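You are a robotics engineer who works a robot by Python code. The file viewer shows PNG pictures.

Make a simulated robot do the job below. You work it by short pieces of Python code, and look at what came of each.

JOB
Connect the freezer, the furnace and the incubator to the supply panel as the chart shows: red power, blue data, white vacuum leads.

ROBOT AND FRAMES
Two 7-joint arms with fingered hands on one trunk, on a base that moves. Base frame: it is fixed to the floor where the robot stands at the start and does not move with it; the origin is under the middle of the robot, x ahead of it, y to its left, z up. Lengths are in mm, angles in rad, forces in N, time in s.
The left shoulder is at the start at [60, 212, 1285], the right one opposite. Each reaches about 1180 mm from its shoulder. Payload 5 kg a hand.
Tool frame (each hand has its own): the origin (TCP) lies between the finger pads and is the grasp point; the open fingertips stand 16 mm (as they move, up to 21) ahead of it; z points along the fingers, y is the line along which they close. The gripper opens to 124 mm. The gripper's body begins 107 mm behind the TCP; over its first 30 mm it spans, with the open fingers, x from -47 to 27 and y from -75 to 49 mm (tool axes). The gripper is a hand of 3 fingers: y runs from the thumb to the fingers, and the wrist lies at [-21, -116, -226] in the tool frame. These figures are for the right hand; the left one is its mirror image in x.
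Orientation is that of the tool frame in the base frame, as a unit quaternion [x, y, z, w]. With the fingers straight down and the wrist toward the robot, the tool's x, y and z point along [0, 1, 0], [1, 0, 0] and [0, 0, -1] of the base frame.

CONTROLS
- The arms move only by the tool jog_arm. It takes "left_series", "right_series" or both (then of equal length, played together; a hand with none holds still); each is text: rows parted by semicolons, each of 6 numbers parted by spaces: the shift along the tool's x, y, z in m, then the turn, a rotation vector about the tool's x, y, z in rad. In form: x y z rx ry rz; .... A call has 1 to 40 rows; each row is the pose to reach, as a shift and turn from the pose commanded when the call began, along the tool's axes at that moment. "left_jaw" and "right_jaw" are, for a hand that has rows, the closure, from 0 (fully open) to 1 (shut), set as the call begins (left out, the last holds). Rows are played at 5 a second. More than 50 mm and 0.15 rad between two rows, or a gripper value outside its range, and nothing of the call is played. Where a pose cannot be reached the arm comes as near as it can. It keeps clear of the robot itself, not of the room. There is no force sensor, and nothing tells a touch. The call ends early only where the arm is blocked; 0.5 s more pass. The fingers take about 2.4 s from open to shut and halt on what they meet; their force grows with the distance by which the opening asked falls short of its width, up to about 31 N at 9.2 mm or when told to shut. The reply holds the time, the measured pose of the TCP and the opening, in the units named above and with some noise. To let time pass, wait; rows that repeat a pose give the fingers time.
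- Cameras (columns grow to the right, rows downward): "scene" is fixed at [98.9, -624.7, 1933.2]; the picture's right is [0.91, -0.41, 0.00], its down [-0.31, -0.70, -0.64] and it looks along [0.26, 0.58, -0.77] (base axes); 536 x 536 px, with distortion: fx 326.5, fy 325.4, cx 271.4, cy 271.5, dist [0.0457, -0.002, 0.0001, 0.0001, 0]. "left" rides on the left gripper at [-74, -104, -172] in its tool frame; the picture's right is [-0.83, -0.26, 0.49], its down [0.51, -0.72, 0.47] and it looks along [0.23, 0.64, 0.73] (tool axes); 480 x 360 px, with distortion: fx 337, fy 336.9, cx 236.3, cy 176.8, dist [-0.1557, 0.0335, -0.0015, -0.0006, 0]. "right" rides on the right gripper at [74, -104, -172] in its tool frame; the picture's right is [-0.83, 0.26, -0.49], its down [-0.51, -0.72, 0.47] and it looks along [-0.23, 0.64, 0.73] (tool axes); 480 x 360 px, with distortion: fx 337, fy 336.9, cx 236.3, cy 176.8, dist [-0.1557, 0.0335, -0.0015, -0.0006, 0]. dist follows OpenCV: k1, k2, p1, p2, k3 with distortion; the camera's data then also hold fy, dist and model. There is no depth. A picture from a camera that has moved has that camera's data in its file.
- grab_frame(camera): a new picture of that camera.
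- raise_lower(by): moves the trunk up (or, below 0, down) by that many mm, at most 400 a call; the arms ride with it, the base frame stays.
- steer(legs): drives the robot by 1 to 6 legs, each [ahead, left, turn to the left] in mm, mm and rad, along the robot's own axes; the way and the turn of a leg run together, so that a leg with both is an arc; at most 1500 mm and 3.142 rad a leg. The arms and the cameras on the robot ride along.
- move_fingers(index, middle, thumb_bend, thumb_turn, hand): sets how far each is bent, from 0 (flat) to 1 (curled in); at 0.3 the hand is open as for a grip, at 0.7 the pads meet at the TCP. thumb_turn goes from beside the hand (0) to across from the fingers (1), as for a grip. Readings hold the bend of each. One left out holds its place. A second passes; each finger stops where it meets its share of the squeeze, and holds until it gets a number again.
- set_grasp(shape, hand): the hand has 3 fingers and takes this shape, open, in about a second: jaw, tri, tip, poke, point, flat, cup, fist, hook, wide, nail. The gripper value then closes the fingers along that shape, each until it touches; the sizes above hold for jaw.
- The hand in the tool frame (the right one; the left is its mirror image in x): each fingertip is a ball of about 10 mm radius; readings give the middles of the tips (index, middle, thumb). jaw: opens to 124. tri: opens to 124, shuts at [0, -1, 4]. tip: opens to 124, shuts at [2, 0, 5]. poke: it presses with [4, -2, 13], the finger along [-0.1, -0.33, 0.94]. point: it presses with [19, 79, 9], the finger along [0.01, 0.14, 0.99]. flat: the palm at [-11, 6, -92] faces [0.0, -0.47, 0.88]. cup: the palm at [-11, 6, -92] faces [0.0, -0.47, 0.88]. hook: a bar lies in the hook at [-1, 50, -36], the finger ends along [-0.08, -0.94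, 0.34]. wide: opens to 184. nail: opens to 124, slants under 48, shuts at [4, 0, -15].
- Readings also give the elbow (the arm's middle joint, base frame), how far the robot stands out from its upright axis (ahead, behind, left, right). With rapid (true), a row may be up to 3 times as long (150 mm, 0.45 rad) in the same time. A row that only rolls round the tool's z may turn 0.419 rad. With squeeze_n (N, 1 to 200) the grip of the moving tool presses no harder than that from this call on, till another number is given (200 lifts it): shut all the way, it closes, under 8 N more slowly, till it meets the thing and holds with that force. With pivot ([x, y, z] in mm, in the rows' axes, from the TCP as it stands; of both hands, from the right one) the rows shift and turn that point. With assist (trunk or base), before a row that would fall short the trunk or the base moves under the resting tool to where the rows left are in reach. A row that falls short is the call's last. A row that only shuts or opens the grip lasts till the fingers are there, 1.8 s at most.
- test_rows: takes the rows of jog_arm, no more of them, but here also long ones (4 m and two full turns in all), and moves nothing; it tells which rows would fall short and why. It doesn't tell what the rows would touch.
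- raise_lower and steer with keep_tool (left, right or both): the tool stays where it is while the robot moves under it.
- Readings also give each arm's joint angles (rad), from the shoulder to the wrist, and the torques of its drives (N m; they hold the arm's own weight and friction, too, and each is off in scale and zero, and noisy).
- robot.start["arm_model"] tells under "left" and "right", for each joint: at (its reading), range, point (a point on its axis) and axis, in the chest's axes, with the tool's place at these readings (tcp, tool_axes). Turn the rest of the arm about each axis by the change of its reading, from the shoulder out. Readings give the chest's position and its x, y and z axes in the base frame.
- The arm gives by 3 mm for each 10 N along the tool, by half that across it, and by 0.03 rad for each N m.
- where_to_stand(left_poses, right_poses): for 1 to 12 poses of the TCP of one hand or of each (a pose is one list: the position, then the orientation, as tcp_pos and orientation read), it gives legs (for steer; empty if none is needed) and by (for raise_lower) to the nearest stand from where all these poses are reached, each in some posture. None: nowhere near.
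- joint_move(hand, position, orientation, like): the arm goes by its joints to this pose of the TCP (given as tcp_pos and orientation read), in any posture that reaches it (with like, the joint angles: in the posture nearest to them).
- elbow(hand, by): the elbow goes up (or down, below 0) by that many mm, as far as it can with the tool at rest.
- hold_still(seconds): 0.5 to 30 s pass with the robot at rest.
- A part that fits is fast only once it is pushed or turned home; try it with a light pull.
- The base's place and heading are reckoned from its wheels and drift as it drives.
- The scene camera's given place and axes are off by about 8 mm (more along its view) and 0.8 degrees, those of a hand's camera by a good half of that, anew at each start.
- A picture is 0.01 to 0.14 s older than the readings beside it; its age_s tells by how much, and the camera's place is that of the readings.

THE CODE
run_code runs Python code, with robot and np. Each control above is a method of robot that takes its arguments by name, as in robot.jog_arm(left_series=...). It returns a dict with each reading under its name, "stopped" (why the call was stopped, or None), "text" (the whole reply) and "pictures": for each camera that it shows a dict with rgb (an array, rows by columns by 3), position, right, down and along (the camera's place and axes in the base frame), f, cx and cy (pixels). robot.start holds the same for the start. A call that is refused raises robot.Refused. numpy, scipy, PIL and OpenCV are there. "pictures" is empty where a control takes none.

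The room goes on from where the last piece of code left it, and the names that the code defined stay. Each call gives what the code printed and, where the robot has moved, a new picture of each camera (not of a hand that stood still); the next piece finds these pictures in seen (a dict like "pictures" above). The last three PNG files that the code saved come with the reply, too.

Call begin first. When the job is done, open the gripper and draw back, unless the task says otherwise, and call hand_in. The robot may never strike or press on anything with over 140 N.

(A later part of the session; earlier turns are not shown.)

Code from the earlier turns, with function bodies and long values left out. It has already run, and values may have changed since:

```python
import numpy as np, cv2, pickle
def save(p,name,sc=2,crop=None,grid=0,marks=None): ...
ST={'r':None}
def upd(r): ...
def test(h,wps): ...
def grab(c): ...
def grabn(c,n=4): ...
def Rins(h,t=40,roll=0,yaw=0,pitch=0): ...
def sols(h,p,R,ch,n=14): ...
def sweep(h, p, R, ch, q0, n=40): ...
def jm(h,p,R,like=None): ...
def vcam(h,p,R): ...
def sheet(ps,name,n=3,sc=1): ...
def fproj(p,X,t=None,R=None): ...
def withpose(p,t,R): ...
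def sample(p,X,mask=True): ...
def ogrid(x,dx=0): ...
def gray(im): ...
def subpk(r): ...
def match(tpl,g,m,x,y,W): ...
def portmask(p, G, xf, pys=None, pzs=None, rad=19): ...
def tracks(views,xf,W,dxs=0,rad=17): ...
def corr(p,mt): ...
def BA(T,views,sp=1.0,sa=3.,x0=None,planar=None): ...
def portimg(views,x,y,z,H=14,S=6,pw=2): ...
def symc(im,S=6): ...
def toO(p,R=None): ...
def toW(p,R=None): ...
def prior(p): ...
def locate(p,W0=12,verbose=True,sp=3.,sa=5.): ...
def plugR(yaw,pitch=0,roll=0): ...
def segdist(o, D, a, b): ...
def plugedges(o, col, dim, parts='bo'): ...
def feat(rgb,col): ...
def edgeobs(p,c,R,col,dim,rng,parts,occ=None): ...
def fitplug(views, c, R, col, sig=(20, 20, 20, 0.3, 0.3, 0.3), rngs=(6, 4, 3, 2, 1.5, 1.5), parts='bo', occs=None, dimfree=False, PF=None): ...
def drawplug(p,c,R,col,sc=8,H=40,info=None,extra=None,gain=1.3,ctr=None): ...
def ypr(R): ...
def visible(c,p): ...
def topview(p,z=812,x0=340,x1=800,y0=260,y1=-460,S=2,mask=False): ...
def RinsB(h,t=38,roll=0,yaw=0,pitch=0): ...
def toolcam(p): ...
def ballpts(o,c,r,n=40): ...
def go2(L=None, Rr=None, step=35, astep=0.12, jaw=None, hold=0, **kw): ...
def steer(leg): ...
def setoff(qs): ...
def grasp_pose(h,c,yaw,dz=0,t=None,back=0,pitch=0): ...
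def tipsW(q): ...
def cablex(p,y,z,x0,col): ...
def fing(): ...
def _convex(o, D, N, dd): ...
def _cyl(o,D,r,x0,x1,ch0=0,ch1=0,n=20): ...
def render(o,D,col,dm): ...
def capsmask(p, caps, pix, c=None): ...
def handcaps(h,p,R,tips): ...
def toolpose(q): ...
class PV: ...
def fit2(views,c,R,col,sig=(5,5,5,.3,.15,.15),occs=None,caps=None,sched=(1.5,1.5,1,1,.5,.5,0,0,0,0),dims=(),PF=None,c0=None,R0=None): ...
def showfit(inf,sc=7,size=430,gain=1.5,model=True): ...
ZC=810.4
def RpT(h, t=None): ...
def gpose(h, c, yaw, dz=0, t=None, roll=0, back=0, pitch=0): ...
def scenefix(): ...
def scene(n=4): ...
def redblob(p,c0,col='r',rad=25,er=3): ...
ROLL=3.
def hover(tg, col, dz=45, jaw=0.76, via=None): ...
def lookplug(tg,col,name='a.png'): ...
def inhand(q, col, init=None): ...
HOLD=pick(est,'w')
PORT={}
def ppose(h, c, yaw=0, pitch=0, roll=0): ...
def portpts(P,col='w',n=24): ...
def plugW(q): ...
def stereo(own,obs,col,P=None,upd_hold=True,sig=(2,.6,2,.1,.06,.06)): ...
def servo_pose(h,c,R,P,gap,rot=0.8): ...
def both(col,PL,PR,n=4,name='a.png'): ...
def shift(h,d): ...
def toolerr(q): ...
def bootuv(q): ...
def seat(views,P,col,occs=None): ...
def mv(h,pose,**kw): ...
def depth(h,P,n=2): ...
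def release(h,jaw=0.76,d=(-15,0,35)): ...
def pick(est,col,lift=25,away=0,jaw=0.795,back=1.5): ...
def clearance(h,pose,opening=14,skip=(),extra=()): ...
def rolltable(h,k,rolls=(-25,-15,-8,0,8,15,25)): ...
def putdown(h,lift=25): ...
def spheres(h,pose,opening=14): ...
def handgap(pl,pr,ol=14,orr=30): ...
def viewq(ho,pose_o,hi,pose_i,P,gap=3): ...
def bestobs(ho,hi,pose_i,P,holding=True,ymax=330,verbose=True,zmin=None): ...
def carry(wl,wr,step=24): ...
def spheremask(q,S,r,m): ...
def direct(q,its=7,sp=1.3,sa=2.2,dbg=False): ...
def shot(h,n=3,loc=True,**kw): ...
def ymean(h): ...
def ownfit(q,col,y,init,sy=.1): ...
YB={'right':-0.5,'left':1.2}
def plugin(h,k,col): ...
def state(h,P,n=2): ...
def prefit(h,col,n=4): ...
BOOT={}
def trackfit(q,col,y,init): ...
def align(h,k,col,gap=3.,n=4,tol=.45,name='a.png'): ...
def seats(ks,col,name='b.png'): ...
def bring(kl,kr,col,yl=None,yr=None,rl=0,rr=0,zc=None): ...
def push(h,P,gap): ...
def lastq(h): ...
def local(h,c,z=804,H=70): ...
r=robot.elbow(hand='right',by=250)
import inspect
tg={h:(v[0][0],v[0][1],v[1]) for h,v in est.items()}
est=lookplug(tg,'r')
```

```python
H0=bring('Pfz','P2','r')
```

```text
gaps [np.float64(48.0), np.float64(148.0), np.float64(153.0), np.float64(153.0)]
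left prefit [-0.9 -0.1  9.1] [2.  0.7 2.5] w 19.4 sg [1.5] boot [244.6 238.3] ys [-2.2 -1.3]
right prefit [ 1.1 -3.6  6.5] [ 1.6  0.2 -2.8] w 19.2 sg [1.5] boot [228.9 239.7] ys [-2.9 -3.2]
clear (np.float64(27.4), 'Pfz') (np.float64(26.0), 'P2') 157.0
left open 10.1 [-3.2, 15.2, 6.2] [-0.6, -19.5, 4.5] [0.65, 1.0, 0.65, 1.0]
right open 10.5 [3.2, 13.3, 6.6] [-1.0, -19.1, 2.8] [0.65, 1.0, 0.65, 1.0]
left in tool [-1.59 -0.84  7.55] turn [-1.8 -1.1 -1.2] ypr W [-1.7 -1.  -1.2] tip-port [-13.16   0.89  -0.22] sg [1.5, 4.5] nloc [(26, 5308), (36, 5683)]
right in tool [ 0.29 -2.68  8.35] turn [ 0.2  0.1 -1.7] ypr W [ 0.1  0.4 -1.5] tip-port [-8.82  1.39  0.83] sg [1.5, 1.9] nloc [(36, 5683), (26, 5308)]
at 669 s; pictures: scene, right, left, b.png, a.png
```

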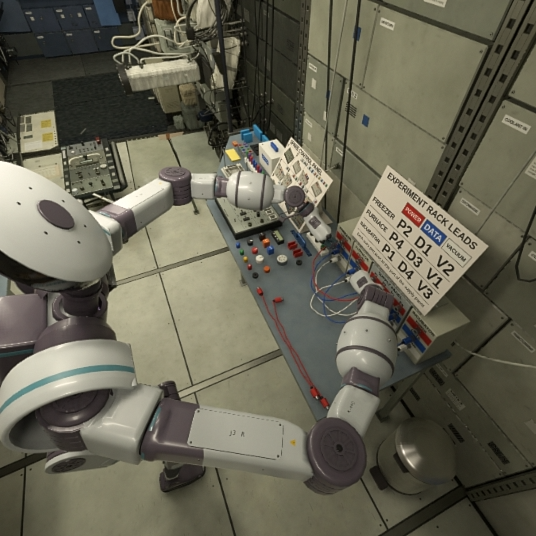

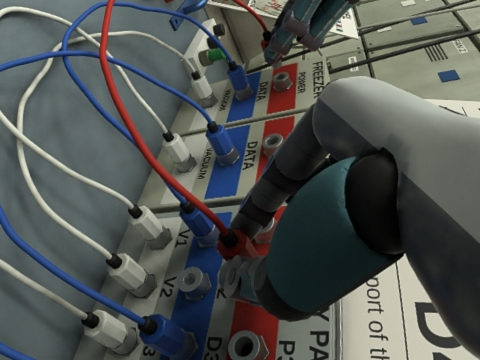

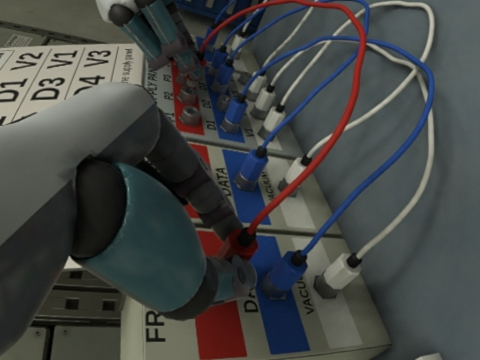

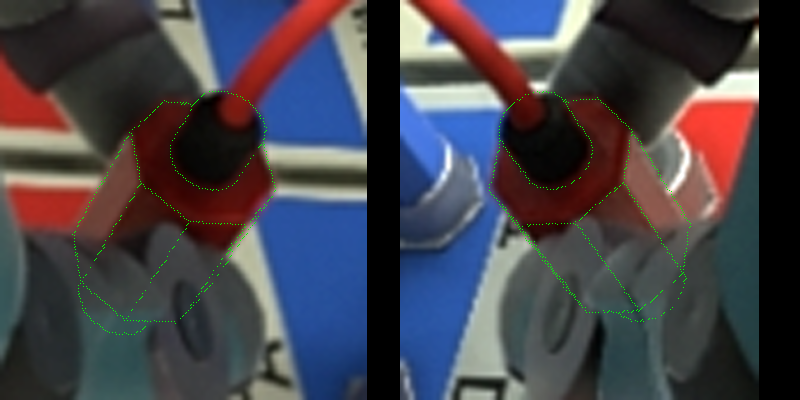

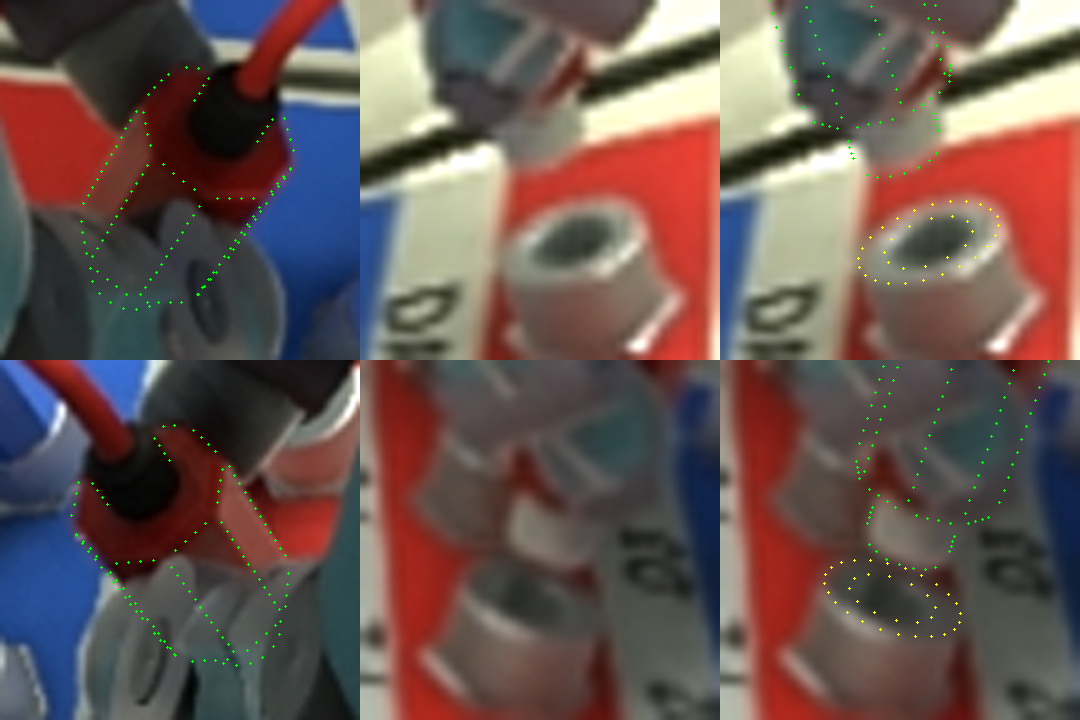

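```python
ok=plugin('right','2' if False else 'P2','r'); print(ok)
```

```text
right P2 in tool [ 0.3 -2.7  8.3] [0.  0.1 0.1] boot moved [ 0. -0.] W [ 0.1  0.5 -1.3] tip-port [-8.91  1.4   0.93] n (36, 5682) sd [0.15 0.05 0.08] sg [1.5] open 10.5
right P2 in tool [ 0.4 -2.7  8.3] [0.1 0.1 0.2] boot moved [-0.1  0. ] W [ 0.1 -0.1 -1.5] tip-port [-2.95 -0.1  -0.13] n (35, 6206) sd [0.15 0.05 0.06] sg [1.6] open 10.5
   right tip-port [ 2.9 -0.6  0. ] toolerr [ 0.3 -0.2  1.6] boot [228.  240.9] open 9.7 tq [46.43, 5.37, 16.11, 3.06] n (43, 6752)
   right tip-port [ 6.3 -0.3  0.6] toolerr [-3.2  0.1  2.3] boot [227.5 240.6] open 9.5 tq [48.21, 6.42, 17.76, 0.09] n (42, 6955)
   right tip-port [11.5 -0.   0.5] toolerr [-3.9  0.4  2.2] boot [227.  240.1] open 9.6 tq [50.32, 6.59, 17.97, -1.53] n (47, 7449)
   right tip-port [10.  -0.7 -0.1] toolerr [ 3.4 -0.2  1.4] boot [228.7 241.1] open 9.0 tq [44.05, 4.51, 15.1, 4.28] n (47, 7263)
pull: hand gave 1.59 OK
   right tip-port [11.8  0.1  0.6] toolerr [-2.7  0.5  2.2] boot [226.9 240.2] open 9.9 tq [49.03, 5.62, 17.67, -1.15] n (48, 7463)
seated: centre-port [ 0.73  0.18 -0.03] [0.4 0.  0.5]
True
at 680 s; pictures: scene, right, a.png
```

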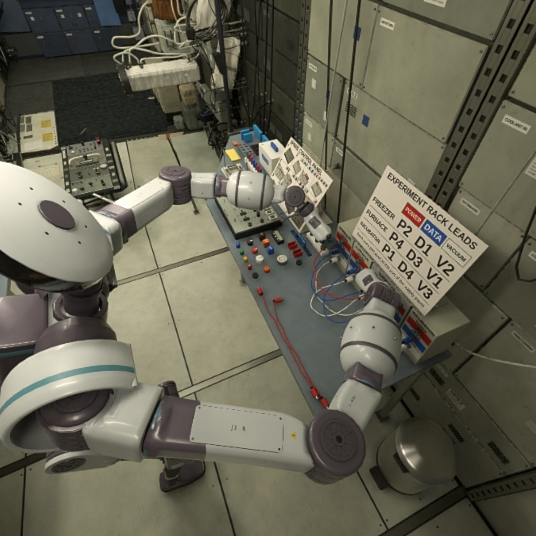

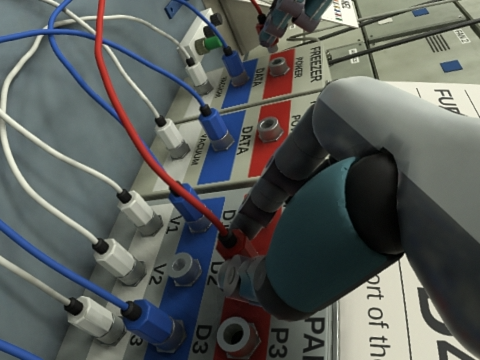

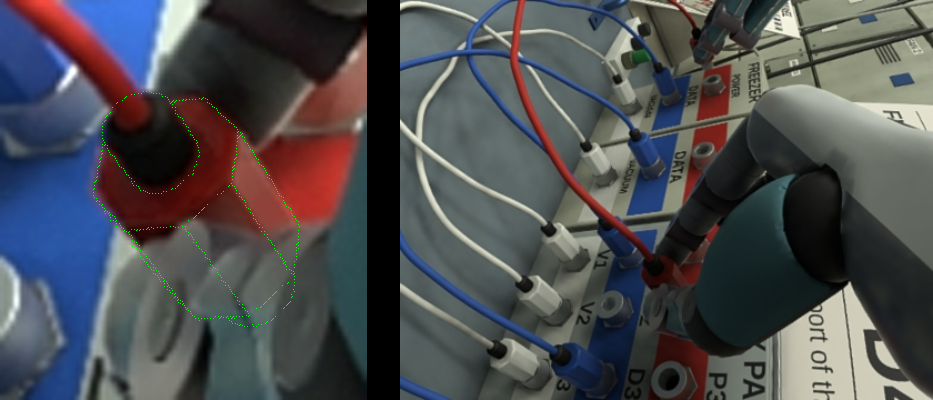

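```python
o,a,b=both('r',PORT['Pfz'],None); BOOT['left']=bootuv(a); print(HOLD['left'][0])
```

```text
left in tool [-1.56 -1.25  7.  ] turn [0.2 1.  1.2] ypr W [-1.5 -0.   0. ] tip-port [-13.51   1.72   0.32] sg [1.5, 3.8] nloc [(27, 5221), (47, 7328)]
[-1.564 -1.247  6.996]
at 680 s; pictures: a.png
```

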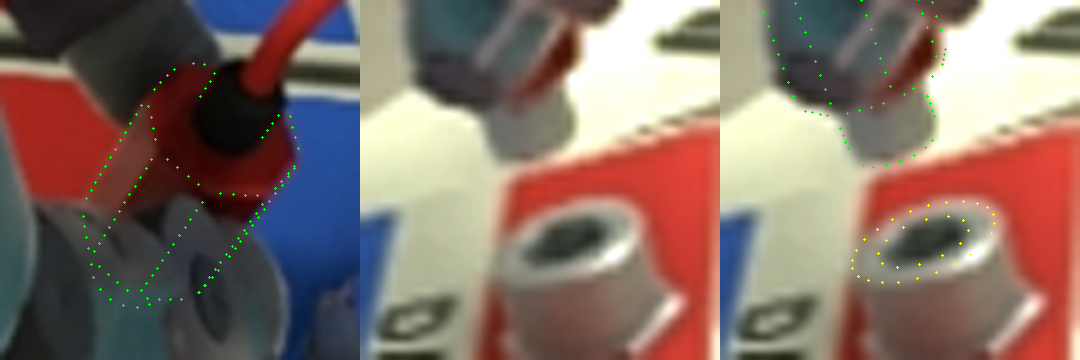

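```python
ok=plugin('left','Pfz','r'); print(ok)
```

```text
left Pfz in tool [-1.7 -1.2  6.9] [ 0.1 -0.   0.5] boot moved [-0.  0.] W [-1.5 -0.1  0.5] tip-port [-13.7    1.75   0.27] n (27, 5217) sd [0.2  0.08 0.1 ] sg [1.5] open 10.0
left Pfz in tool [-1.7 -1.2  7. ] [ 0.1 -0.   0.5] boot moved [0. 0.] W [-0.4 -0.1  0.5] tip-port [-2.94 -0.35  0.62] n (29, 5662) sd [0.18 0.06 0.09] sg [1.5] open 10.0
left Pfz in tool [-1.6 -1.2  7. ] [ 0.1 -0.   0.4] boot moved [0. 0.] W [-0.3 -0.1  0.4] tip-port [-2.93 -0.14  0.47] n (29, 5633) sd [0.18 0.07 0.09] sg [1.5] open 10.0
   left tip-port [ 3.5 -0.3  0.2] toolerr [-0.3  0.6 -0.1] boot [244.5 239.2] open 11.0 tq [42.66, 4.36, 18.38, 3.62] n (31, 5714)
   left tip-port [ 7.  -0.4  0.7] toolerr [-3.7  0.5  0.5] boot [244.3 238.6] open 10.1 tq [45.19, 5.52, 21.17, -0.26] n (29, 5951)
   left tip-port [11.5 -0.8  0.4] toolerr [-5.3  0.1  0.2] boot [245.2 238.1] open 10.1 tq [47.65, 4.11, 21.56, -1.96] n (36, 6178)
   left tip-port [ 9.6  0.1 -0.5] toolerr [ 1.9  0.8 -0.8] boot [243.4 239.9] open 10.0 tq [42.62, 5.57, 17.39, 5.52] n (35, 5965)
pull: hand gave 1.83 OK
   left tip-port [10.7 -0.3  0.1] toolerr [-5.   0.5 -0.1] boot [244.4 239.1] open 10.1 tq [47.76, 4.07, 21.15, 0.54] n (35, 6048)
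seated: centre-port [ 0.27 -0.17  0.35] [-1.4 -1.3  0.4]
True
at 693 s; pictures: scene, left, a.png
```

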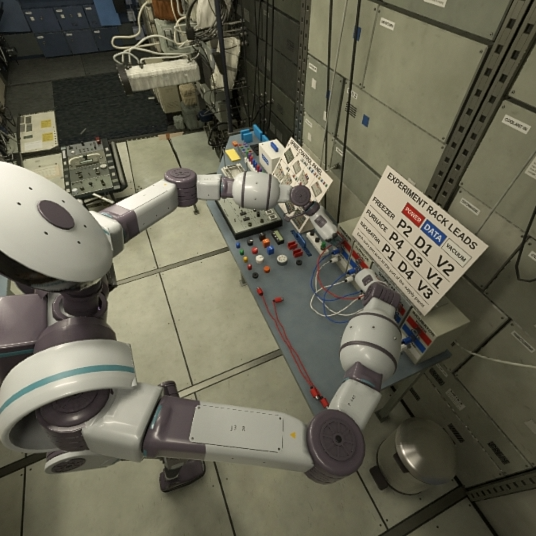

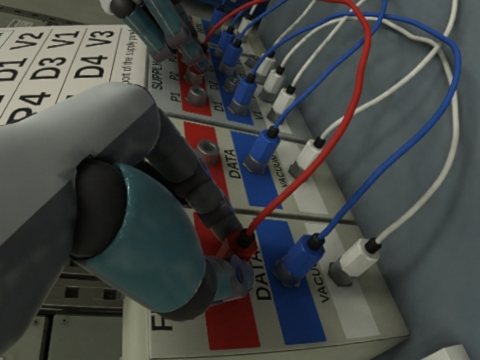

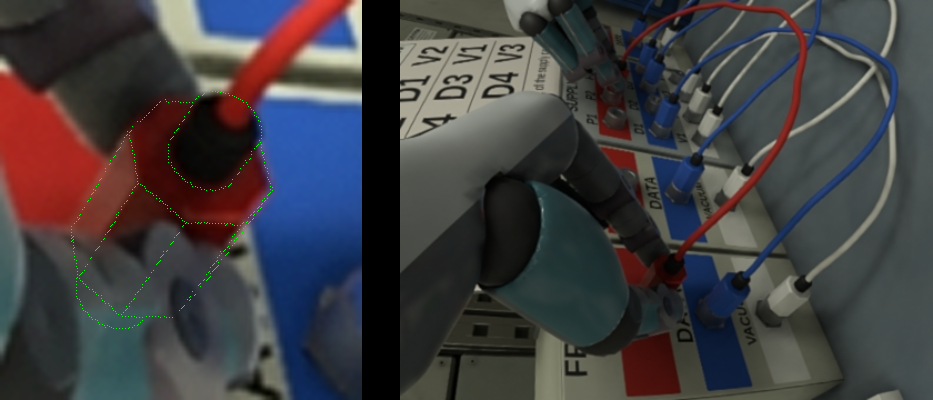

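```python
release('left'); release('right'); seats(['Pfz','P2'],'r')
```

```text
Pfz 1 seat: body front - port [-0.14  0.05  0.3 ] ypr [-0.8 -1.2 -3.6] [3.2]
P2 1 seat: body front - port [-0.23 -0.71 -0.22] ypr [-2.6  0.7  5.6] [2.7]
at 701 s; pictures: scene, right, left, b.png
```

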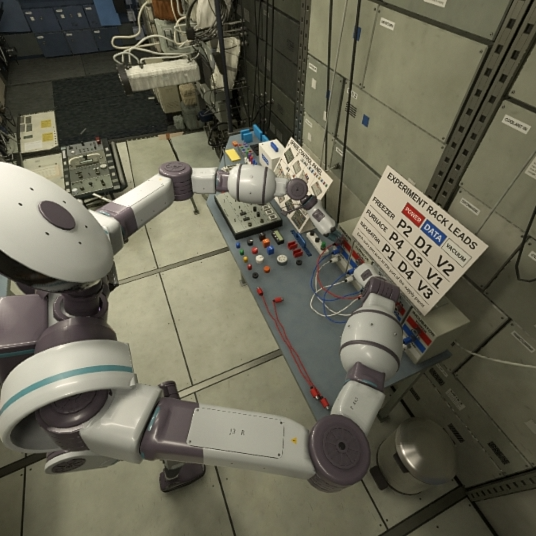

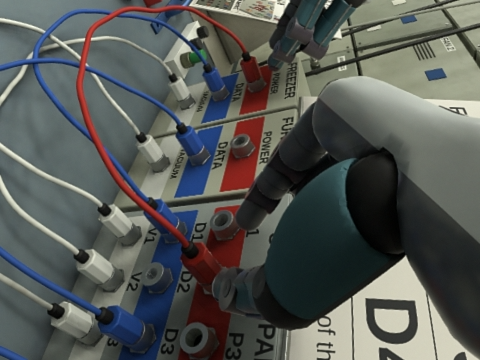

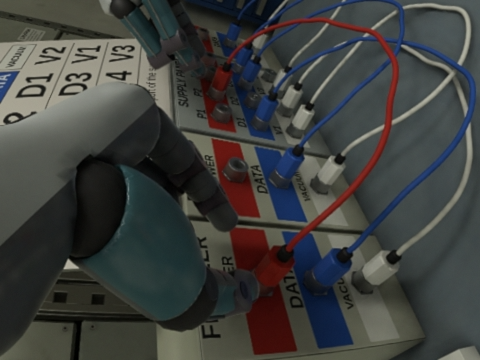

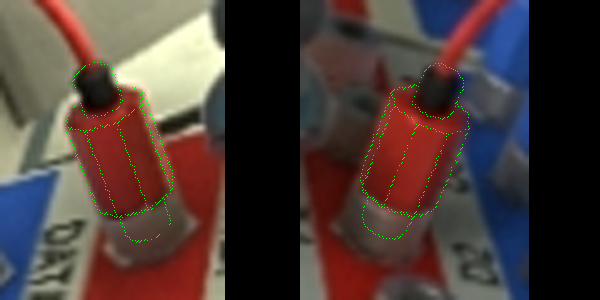

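```python
viaL=[gpose('left',(620,130,1030),10),gpose('left',(440,90,950),0)]
viaR=[gpose('right',(620,-170,1030),-20),gpose('right',(420,-340,950),-90)]
print(test('left',viaL+[gpose('left',(420,85,ZC),0,45,roll=ROLL),gpose('left',(420,85,ZC),0,0,roll=ROLL)])[:500])
print(test('right',viaR+[gpose('right',(403,-358,ZC),-90,45,roll=ROLL),gpose('right',(403,-358,ZC),-90,0,roll=ROLL)])[:500])
print([handgap(a,b,28,28) for a,b in zip(viaL,viaR)])
s=scene()
```

```text
every row is in reach
left fingertips at the last pose, as now bent (base frame): [[420.0, 60.0, 811.0], [394.0, 92.0, 868.0], [420.0, 111.0, 811.0]]
every row is in reach
right fingertips at the last pose, as now bent (base frame): [[429.0, -357.0, 810.0], [398.0, -329.0, 866.0], [379.0, -357.0, 809.0]]
[np.float64(156.0), np.float64(180.0)]
at 701 s; pictures: scene
```

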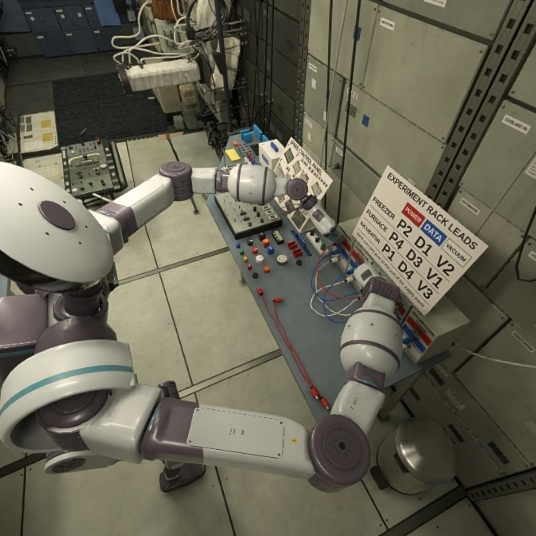

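```python
est=hover({'left':(420,85,0),'right':(403,-358,-90)},'r',via={'left':viaL,'right':viaR})
print(ST['r']['left_elbow'],ST['r']['right_elbow'])
a=shot('left');b=shot('right')
save(np.hstack([topview(a,805,340,520,220,-20,3),topview(b,805,340,520,-200,-440,3)]),'b.png',1)
```

```text
left plug [437.3  79.9 810.1] ypr [-12.1  -0.    0.1] sg [1.8] nloc (14, 1742) tool-cmd [0.  0.7 0.1]
right plug [ 403.8 -358.   809.9] ypr [-88.6  -0.3   0.3] sg [3.9] nloc (5, 743) tool-cmd [ 1.4  0.3 -0.1]
[66.6, 556.2, 1198.8] [142.5, -644.1, 1131.2]
at 706 s; pictures: scene, right, left, a.png, b.png
```

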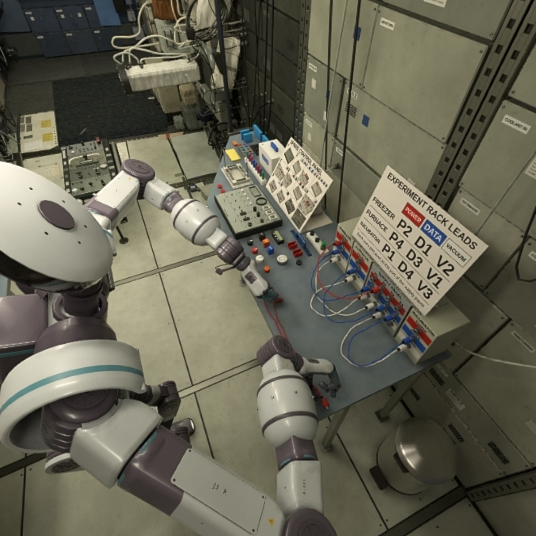

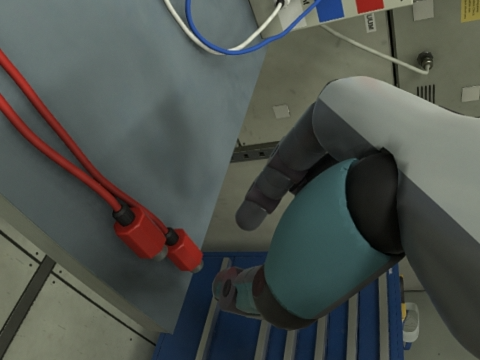

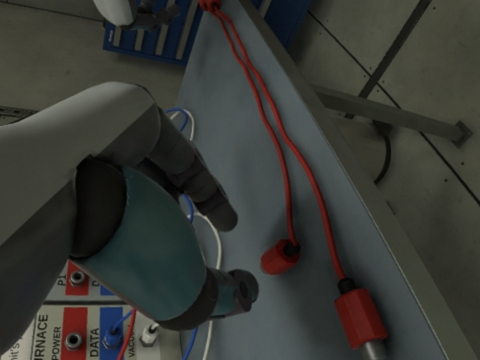

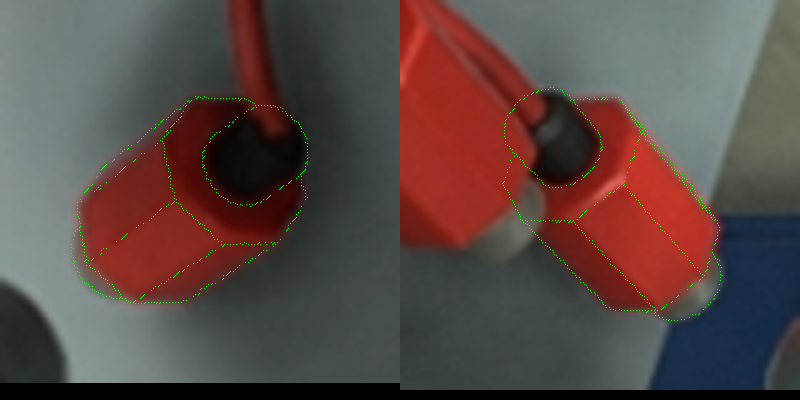

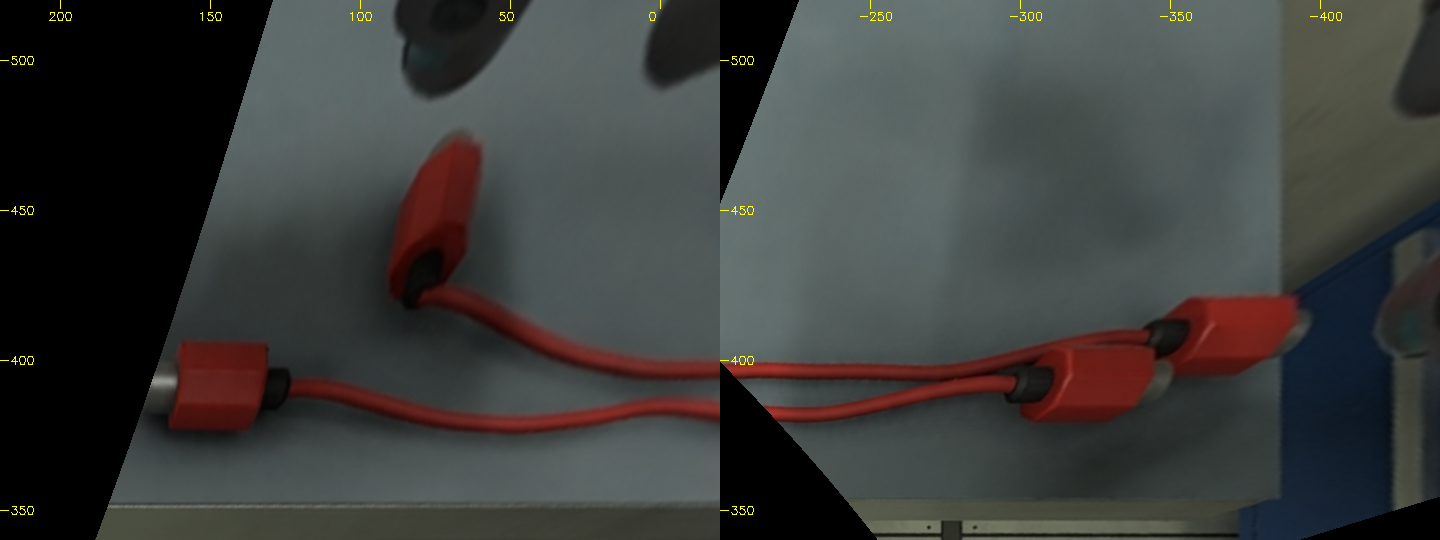

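```python
est=hover({'left':(437.3,79.9,-12),'right':(403.8,-358,-88.6)},'r')
```

```text
left plug [437.7  79.5 809.6] ypr [-10.9   0.6  -0.6] sg [1.5] nloc (18, 1451) tool-cmd [-0.1  1.3  0.2]
right plug [ 404.1 -358.1  810.1] ypr [-88.7  -0.1   0.1] sg [4.0] nloc (6, 998) tool-cmd [ 1.2 -0.1  0.7]
at 708 s; pictures: scene, left, a.png
```

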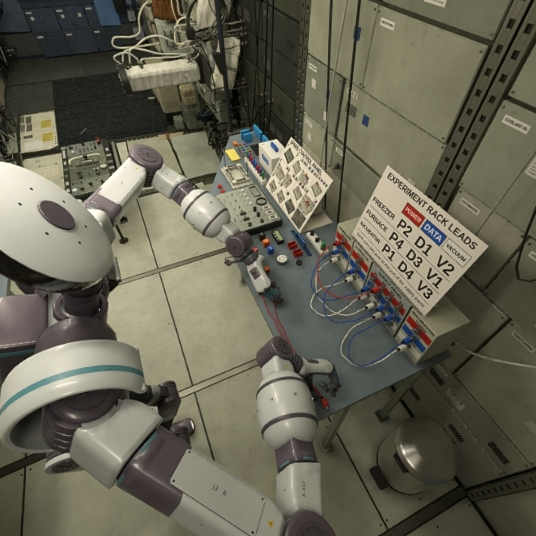

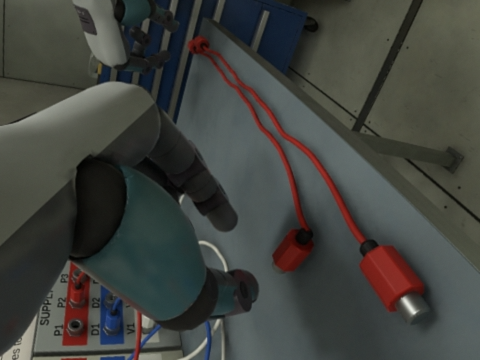

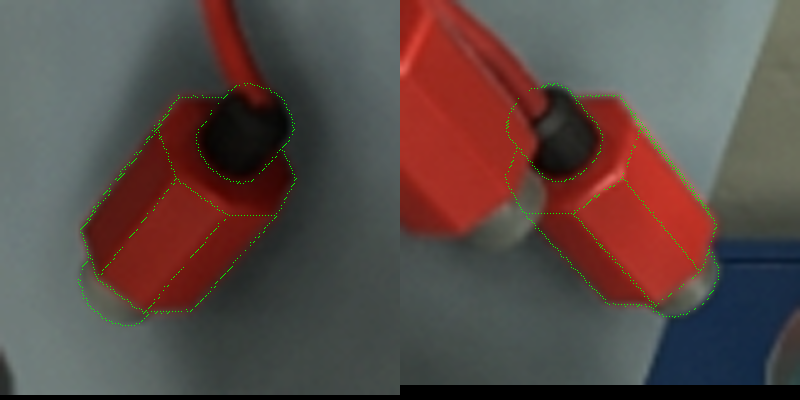

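```python
pick(est,'r',lift=30,away=-14,jaw=0.785,back=-0.3)
```

```text
left before closing: err [-0.3  0.4 -0.2] open 27.4
right before closing: err [-0.7  0.9 -1. ] open 25.8
left open 13.9 [-3.7, 15.1, 4.8] [2.0, -18.0, 3.0] [0.66, 1.0, 0.64, 1.0]
right open 13.6 [4.6, 17.1, 4.0] [-2.1, -14.7, 2.9] [0.64, 1.0, 0.66, 1.0]
left in hand [-3.7 -2.   3.5] ypr [ 1.7 -1.2 -0.6] tips in plug [[0.5, -16.6, 0.2], [2.2, 17.7, 1.2]] open 14.9 sg [1.7]
right in hand [1.9 1.  9.6] ypr [-0.4 -0.9  0.4] tips in plug [[-3.6, 16.9, 4.4], [-2.1, -18.8, 5.5]] open 14.4 sg [2.3]
at 714 s; pictures: scene, right, left, b.png
```

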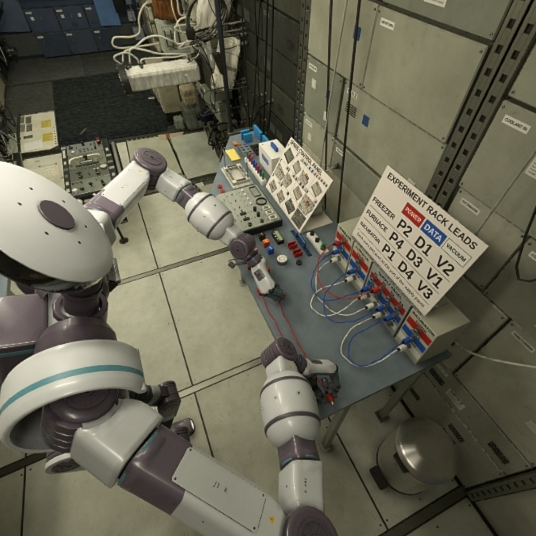

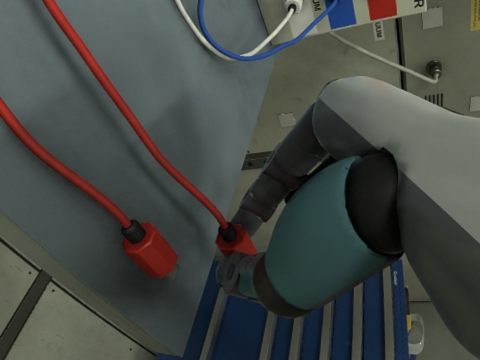

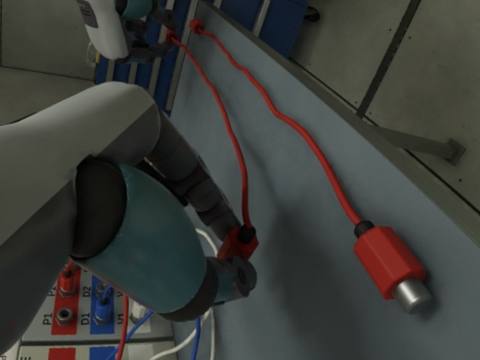

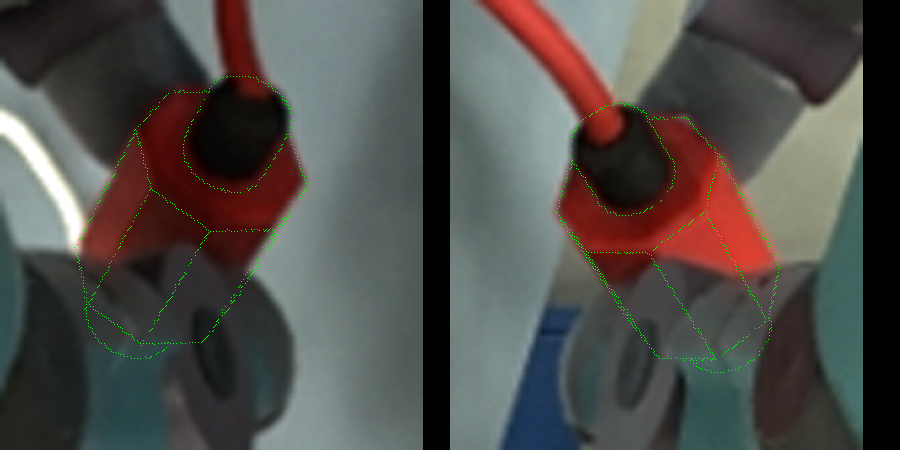

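```python
save(np.hstack([prefit('left','r'),prefit('right','r')]),'b.png',1)
for h in ('left','right'):
    c,R=HOLD[h]; t=np.array(ST['r'][h+'_fingertips'])[[0,2]]; print(h,((t-c)@R).round(1))
print(YB)
```

```text
left prefit [-3.8 -1.4  3.6] [ 2.1 -0.3 -1.5] w 19.1 sg [1.5] boot [245.2 234.4] ys [-2.6]
right prefit [ 2.9 -0.1  7.5] [-0.1 -1.   0. ] w 19.2 sg [2.1] boot [227.7 233. ] ys [0.3]
left [[  0.5 -16.    0. ]
 [  2.4  18.2   1.6]]
right [[ -1.5  18.2   3.4]
 [ -0.2 -17.6   4.4]]
{'right': -0.5, 'left': 1.2}
at 714 s; pictures: b.png
```

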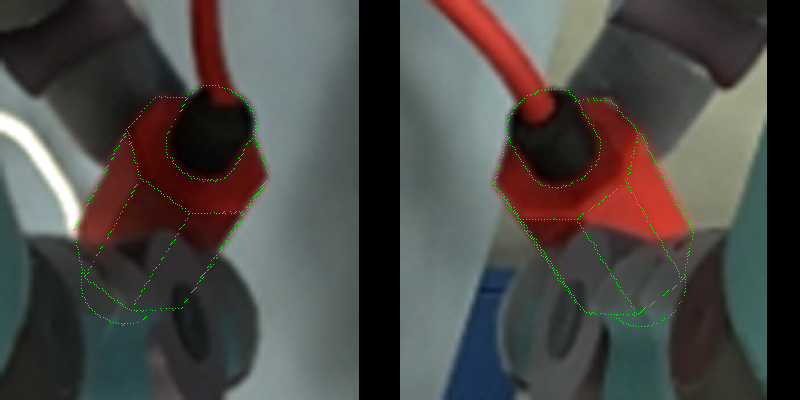

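```python
wl=[ppose('left',(452,74,900),-10),ppose('left',(455,92,930),88)]
wr=[ppose('right',(430,-350,900),-88),ppose('right',(450,-352,930),-88)]
print([handgap(a,b,14,14) for a,b in zip(wl,wr)])
print(carry(wl,wr)); fing()
print(ST['r']['left_elbow'],ST['r']['right_elbow'])
```

```text
[np.float64(193.0), np.float64(52.0)]
True
left open 14.6 [-3.2, 14.5, 4.6] [-1.2, -19.7, 3.1] [0.65, 1.0, 0.65, 1.0]
right open 13.7 [2.7, 15.9, 5.0] [-0.9, -16.5, 4.1] [0.65, 1.0, 0.66, 1.0]
[211.8, 407.5, 1114.1] [165.3, -638.4, 1166.9]
at 722 s; pictures: scene, right, left
```

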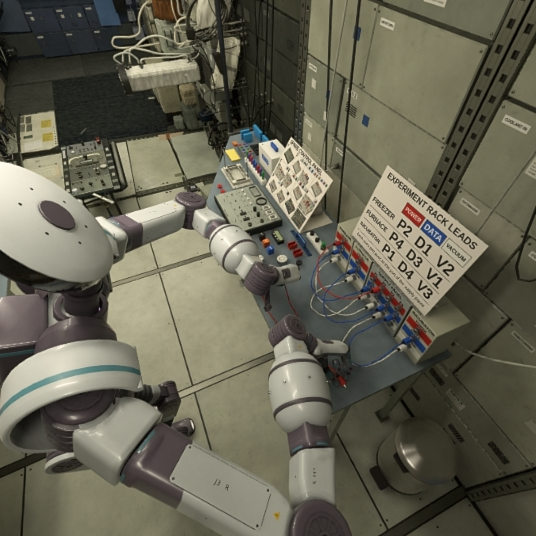

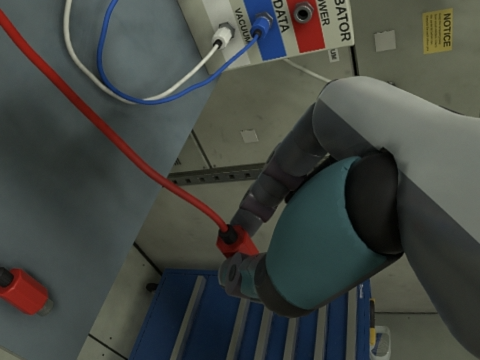

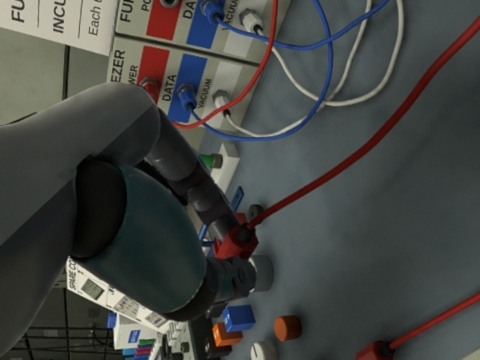

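```python
src=inspect.getsource(bring).replace("zc=None):","zc=None,inw=12):").replace("l1=cl-d*12; r1=cr+d*12","l1=cl-d*inw; r1=cr+d*inw").replace("def bring(","def bring2(")
exec(src)
H0=bring2('Pfu','P4','r',inw=0,zc=1045)
```

```text
gaps [np.float64(52.0), np.float64(133.0), np.float64(129.0), np.float64(129.0)]
left prefit [-3.9 -1.4  3.7] [ 2.8 -1.6  0.7] w 19.1 sg [1.5] boot [244.4 234. ] ys [-0.9 -2.6]
right prefit [ 2.3 -0.9  7.5] [ 5.1 -1.8 -3.5] w 19.2 sg [1.9] boot [228.  236.7] ys [-1.  -0.3  0.3]
clear (np.float64(21.3), 'Pfu') (np.float64(26.5), 'P4') 132.0
left open 14.4 [-3.4, 16.0, 4.9] [-0.1, -17.9, 3.5] [0.65, 1.0, 0.64, 1.0]
right open 14.1 [2.7, 15.9, 5.0] [-0.7, -17.8, 4.1] [0.66, 1.0, 0.66, 1.0]
left in tool [-3.18 -0.71  4.95] turn [-0.1  0.1  1.6] ypr W [-0.1  0.2  1.7] tip-port [-10.15   1.    -0.15] sg [1.5, 2.8] nloc [(22, 4728), (37, 5968)]
right in tool [ 2.02 -0.79  7.84] turn [-1.   0.6  1.2] ypr W [-1.2  0.9  1.4] tip-port [-10.43  -0.81   1.67] sg [1.8, 1.6] nloc [(37, 5968), (22, 4728)]
at 731 s; pictures: scene, right, left, b.png, a.png
```

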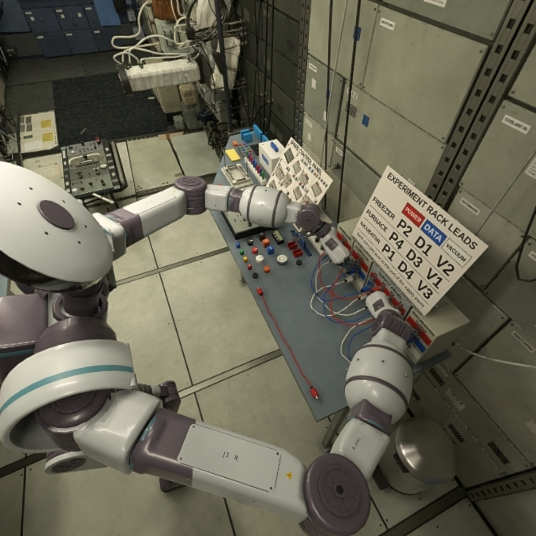

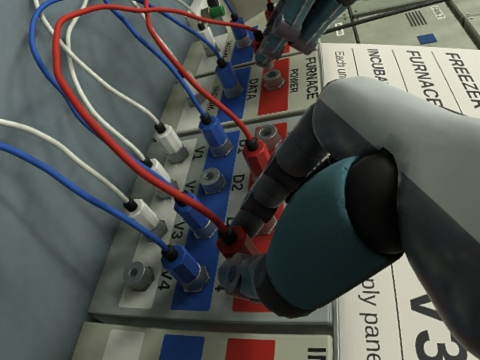

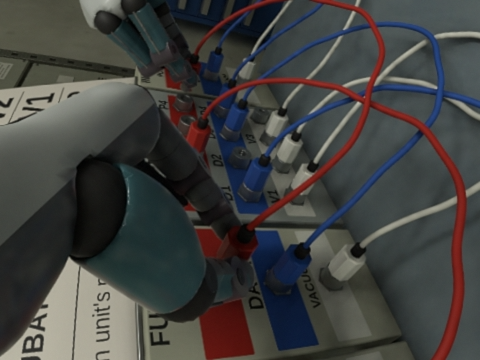

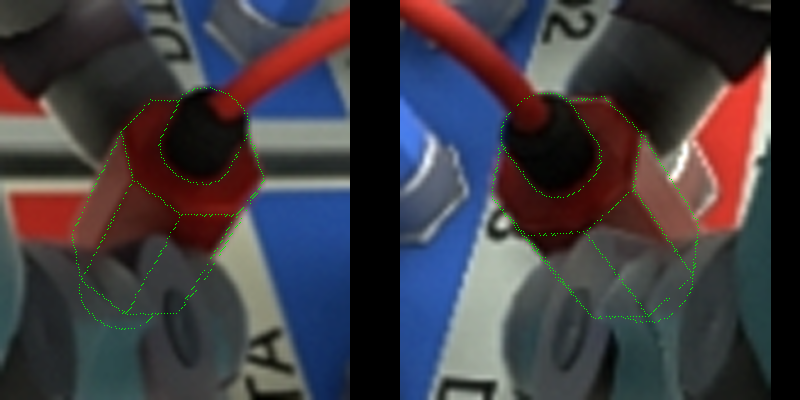

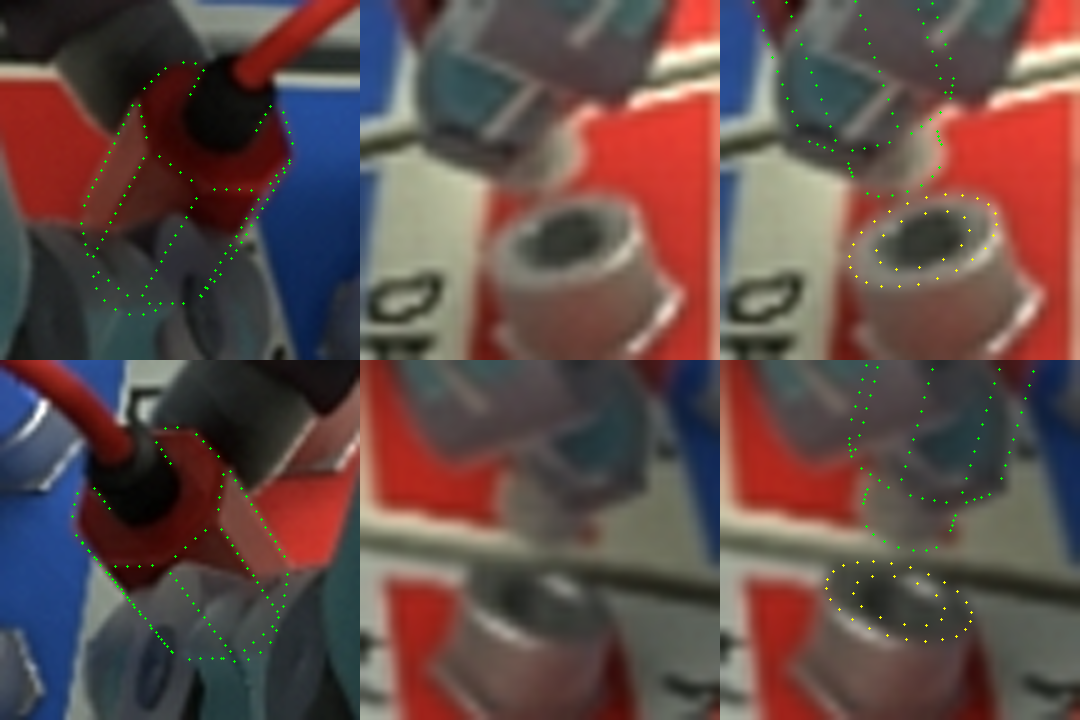

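```python
ok=plugin('right','P4','r'); print(ok)
if ok:
    o,a,b=both('r',PORT['Pfu'],None,name='b.png'); BOOT['left']=bootuv(a)
```

```text
right P4 in tool [ 1.9 -0.8  8. ] [-0.1 -0.1  0. ] boot moved [0.  0.1] W [-1.3  0.8  1.4] tip-port [-10.24  -0.84   1.63] n (37, 5960) sd [0.18 0.05 0.09] sg [2.0] open 14.1
right P4 in tool [ 1.8 -0.8  8. ] [ 0.1  0.1 -0.3] boot moved [0.1 0.1] W [0.1 0.3 1.1] tip-port [-2.34  0.76 -0.27] n (34, 5988) sd [0.17 0.05 0.08] sg [1.7] open 14.1
right P4 in tool [ 1.  -0.9  7.7] [ 5.7  0.4 -5. ] boot moved [0.8 1.4] W [ 1.5  1.8 -1.3] tip-port [-3.19  0.01  2.09] n (33, 5979) sd [0.17 0.05 0.08] sg [1.7] open 14.0
right P4 in tool [ 1.3 -0.8  8.2] [ 0.2  0.2 -1.1] boot moved [0.4 1.1] W [-0.4 -0.3  0.1] tip-port [-2.24 -0.83 -0.87] n (32, 6083) sd [0.17 0.05 0.08] sg [1.9] open 14.0
not aligned
False
at 735 s; pictures: scene, right, a.png
```

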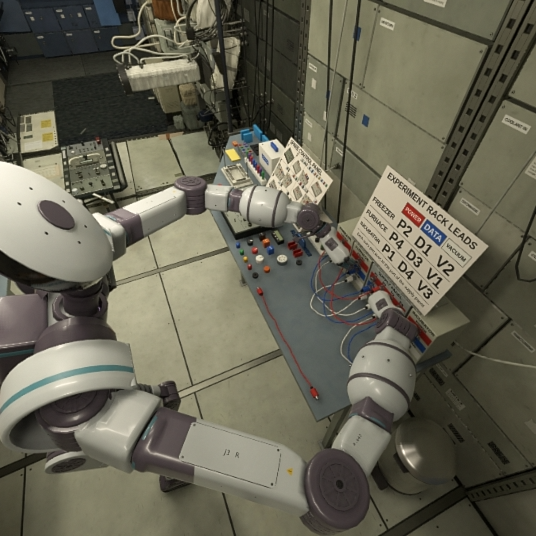

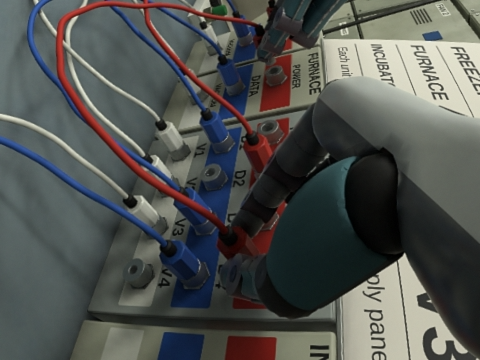

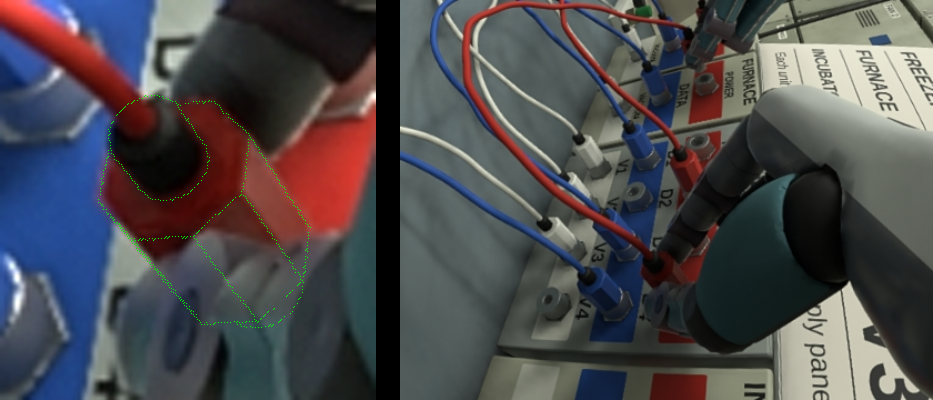

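```python
o,a,b=both('r',PORT['Pfu'],PORT['P4'],n=5); BOOT['left']=bootuv(a); BOOT['right']=bootuv(b); print(BOOT)
```

```text
left in tool [-3.07 -0.91  4.92] turn [-1.4 -0.4 -1.7] ypr W [-1.4 -0.2  0. ] tip-port [-10.14   0.54  -0.01] sg [1.5, 3.4] nloc [(21, 4747), (32, 6080)]
right in tool [ 1.31 -1.17  7.53] turn [-0.2  1.3 -0.8] ypr W [-0.6  1.  -0.8] tip-port [-2.67 -1.3   0.13] sg [1.7, 1.5] nloc [(32, 6080), (21, 4747)]
{'left': array([243.92 , 235.435]), 'right': array([228.39 , 238.399])}
at 735 s; pictures: a.png
```

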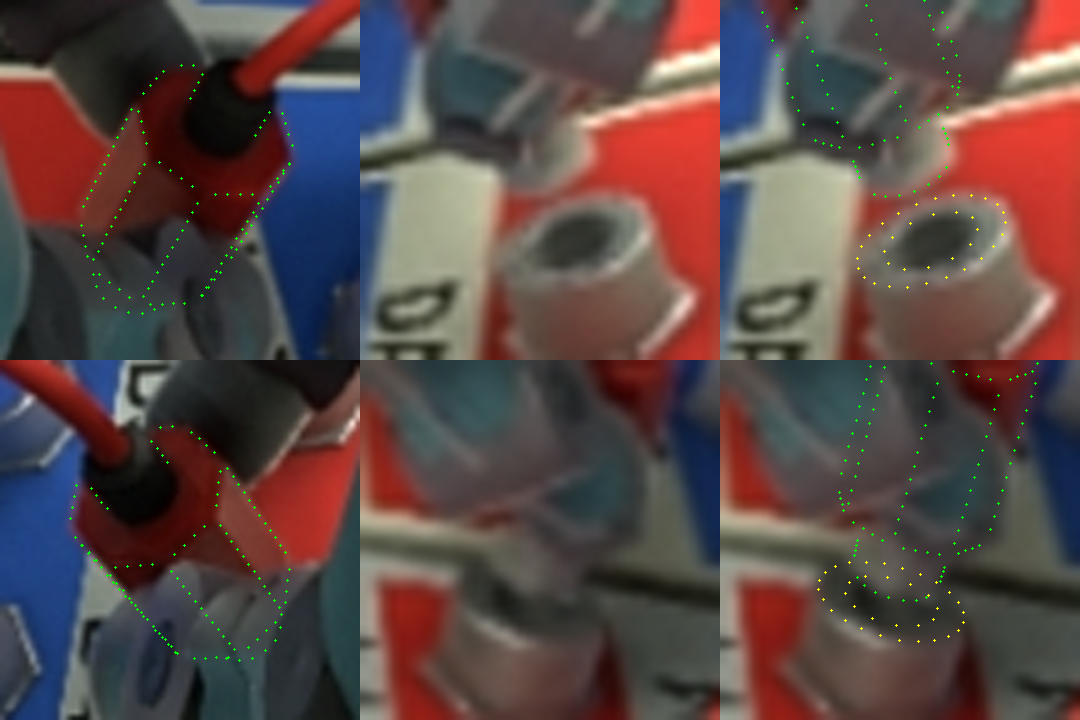

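```python
ok=plugin('right','P4','r'); print(ok)
```

```text
right P4 in tool [ 1.3 -1.2  7.5] [0.1 0.  0.2] boot moved [-0.  0.] W [-0.5  1.  -0.6] tip-port [-2.7  -1.27  0.16] n (32, 6068) sd [0.17 0.05 0.08] sg [1.6] open 14.0
right P4 in tool [ 1.3 -1.2  7.5] [ 0.1  0.1 -0.2] boot moved [-0.   0.1] W [ 0.   0.2 -0.6] tip-port [-3.63  0.86 -0.46] n (30, 5762) sd [0.18 0.05 0.09] sg [1.7] open 14.0
right P4 in tool [ 1.2 -1.2  7.6] [ 0.1  0.1 -0.6] boot moved [0.  0.2] W [-0.   0.2 -1. ] tip-port [-2.51  0.38  0.37] n (33, 5873) sd [0.17 0.05 0.09] sg [1.9] open 14.3
   right tip-port [ 2.7 -0.1  0.6] toolerr [ 0.2 -0.1  1.8] boot [228.5 237.6] open 14.2 tq [43.89, 5.6, 17.18, 2.08] n (35, 6281)
   right tip-port [ 7.  -0.5  0.9] toolerr [-2.4 -0.5  2.1] boot [227.5 236.6] open 14.1 tq [45.25, 6.17, 17.39, 0.44] n (36, 6670)
   right tip-port [12.3 -0.4  0.9] toolerr [-3.1 -0.4  2.1] boot [227.1 236.6] open 14.1 tq [46.4, 4.2, 17.78, 0.29] n (40, 7251)
   right tip-port [10.7 -1.4 -0.3] toolerr [ 4.2 -1.3  0.8] boot [228.5 238.8] open 13.6 tq [41.59, 5.69, 14.82, 4.86] n (39, 6929)
pull: hand gave 1.62 OK
   right tip-port [12.1 -0.3  0.4] toolerr [-2.3 -0.4  1.6] boot [227.3 236.6] open 13.7 tq [46.27, 4.36, 16.95, 2.1] n (40, 7142)
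seated: centre-port [-0.17 -0.12  0.33] [-0.  -0.1 -0.2]
True
at 746 s; pictures: scene, right, a.png
```

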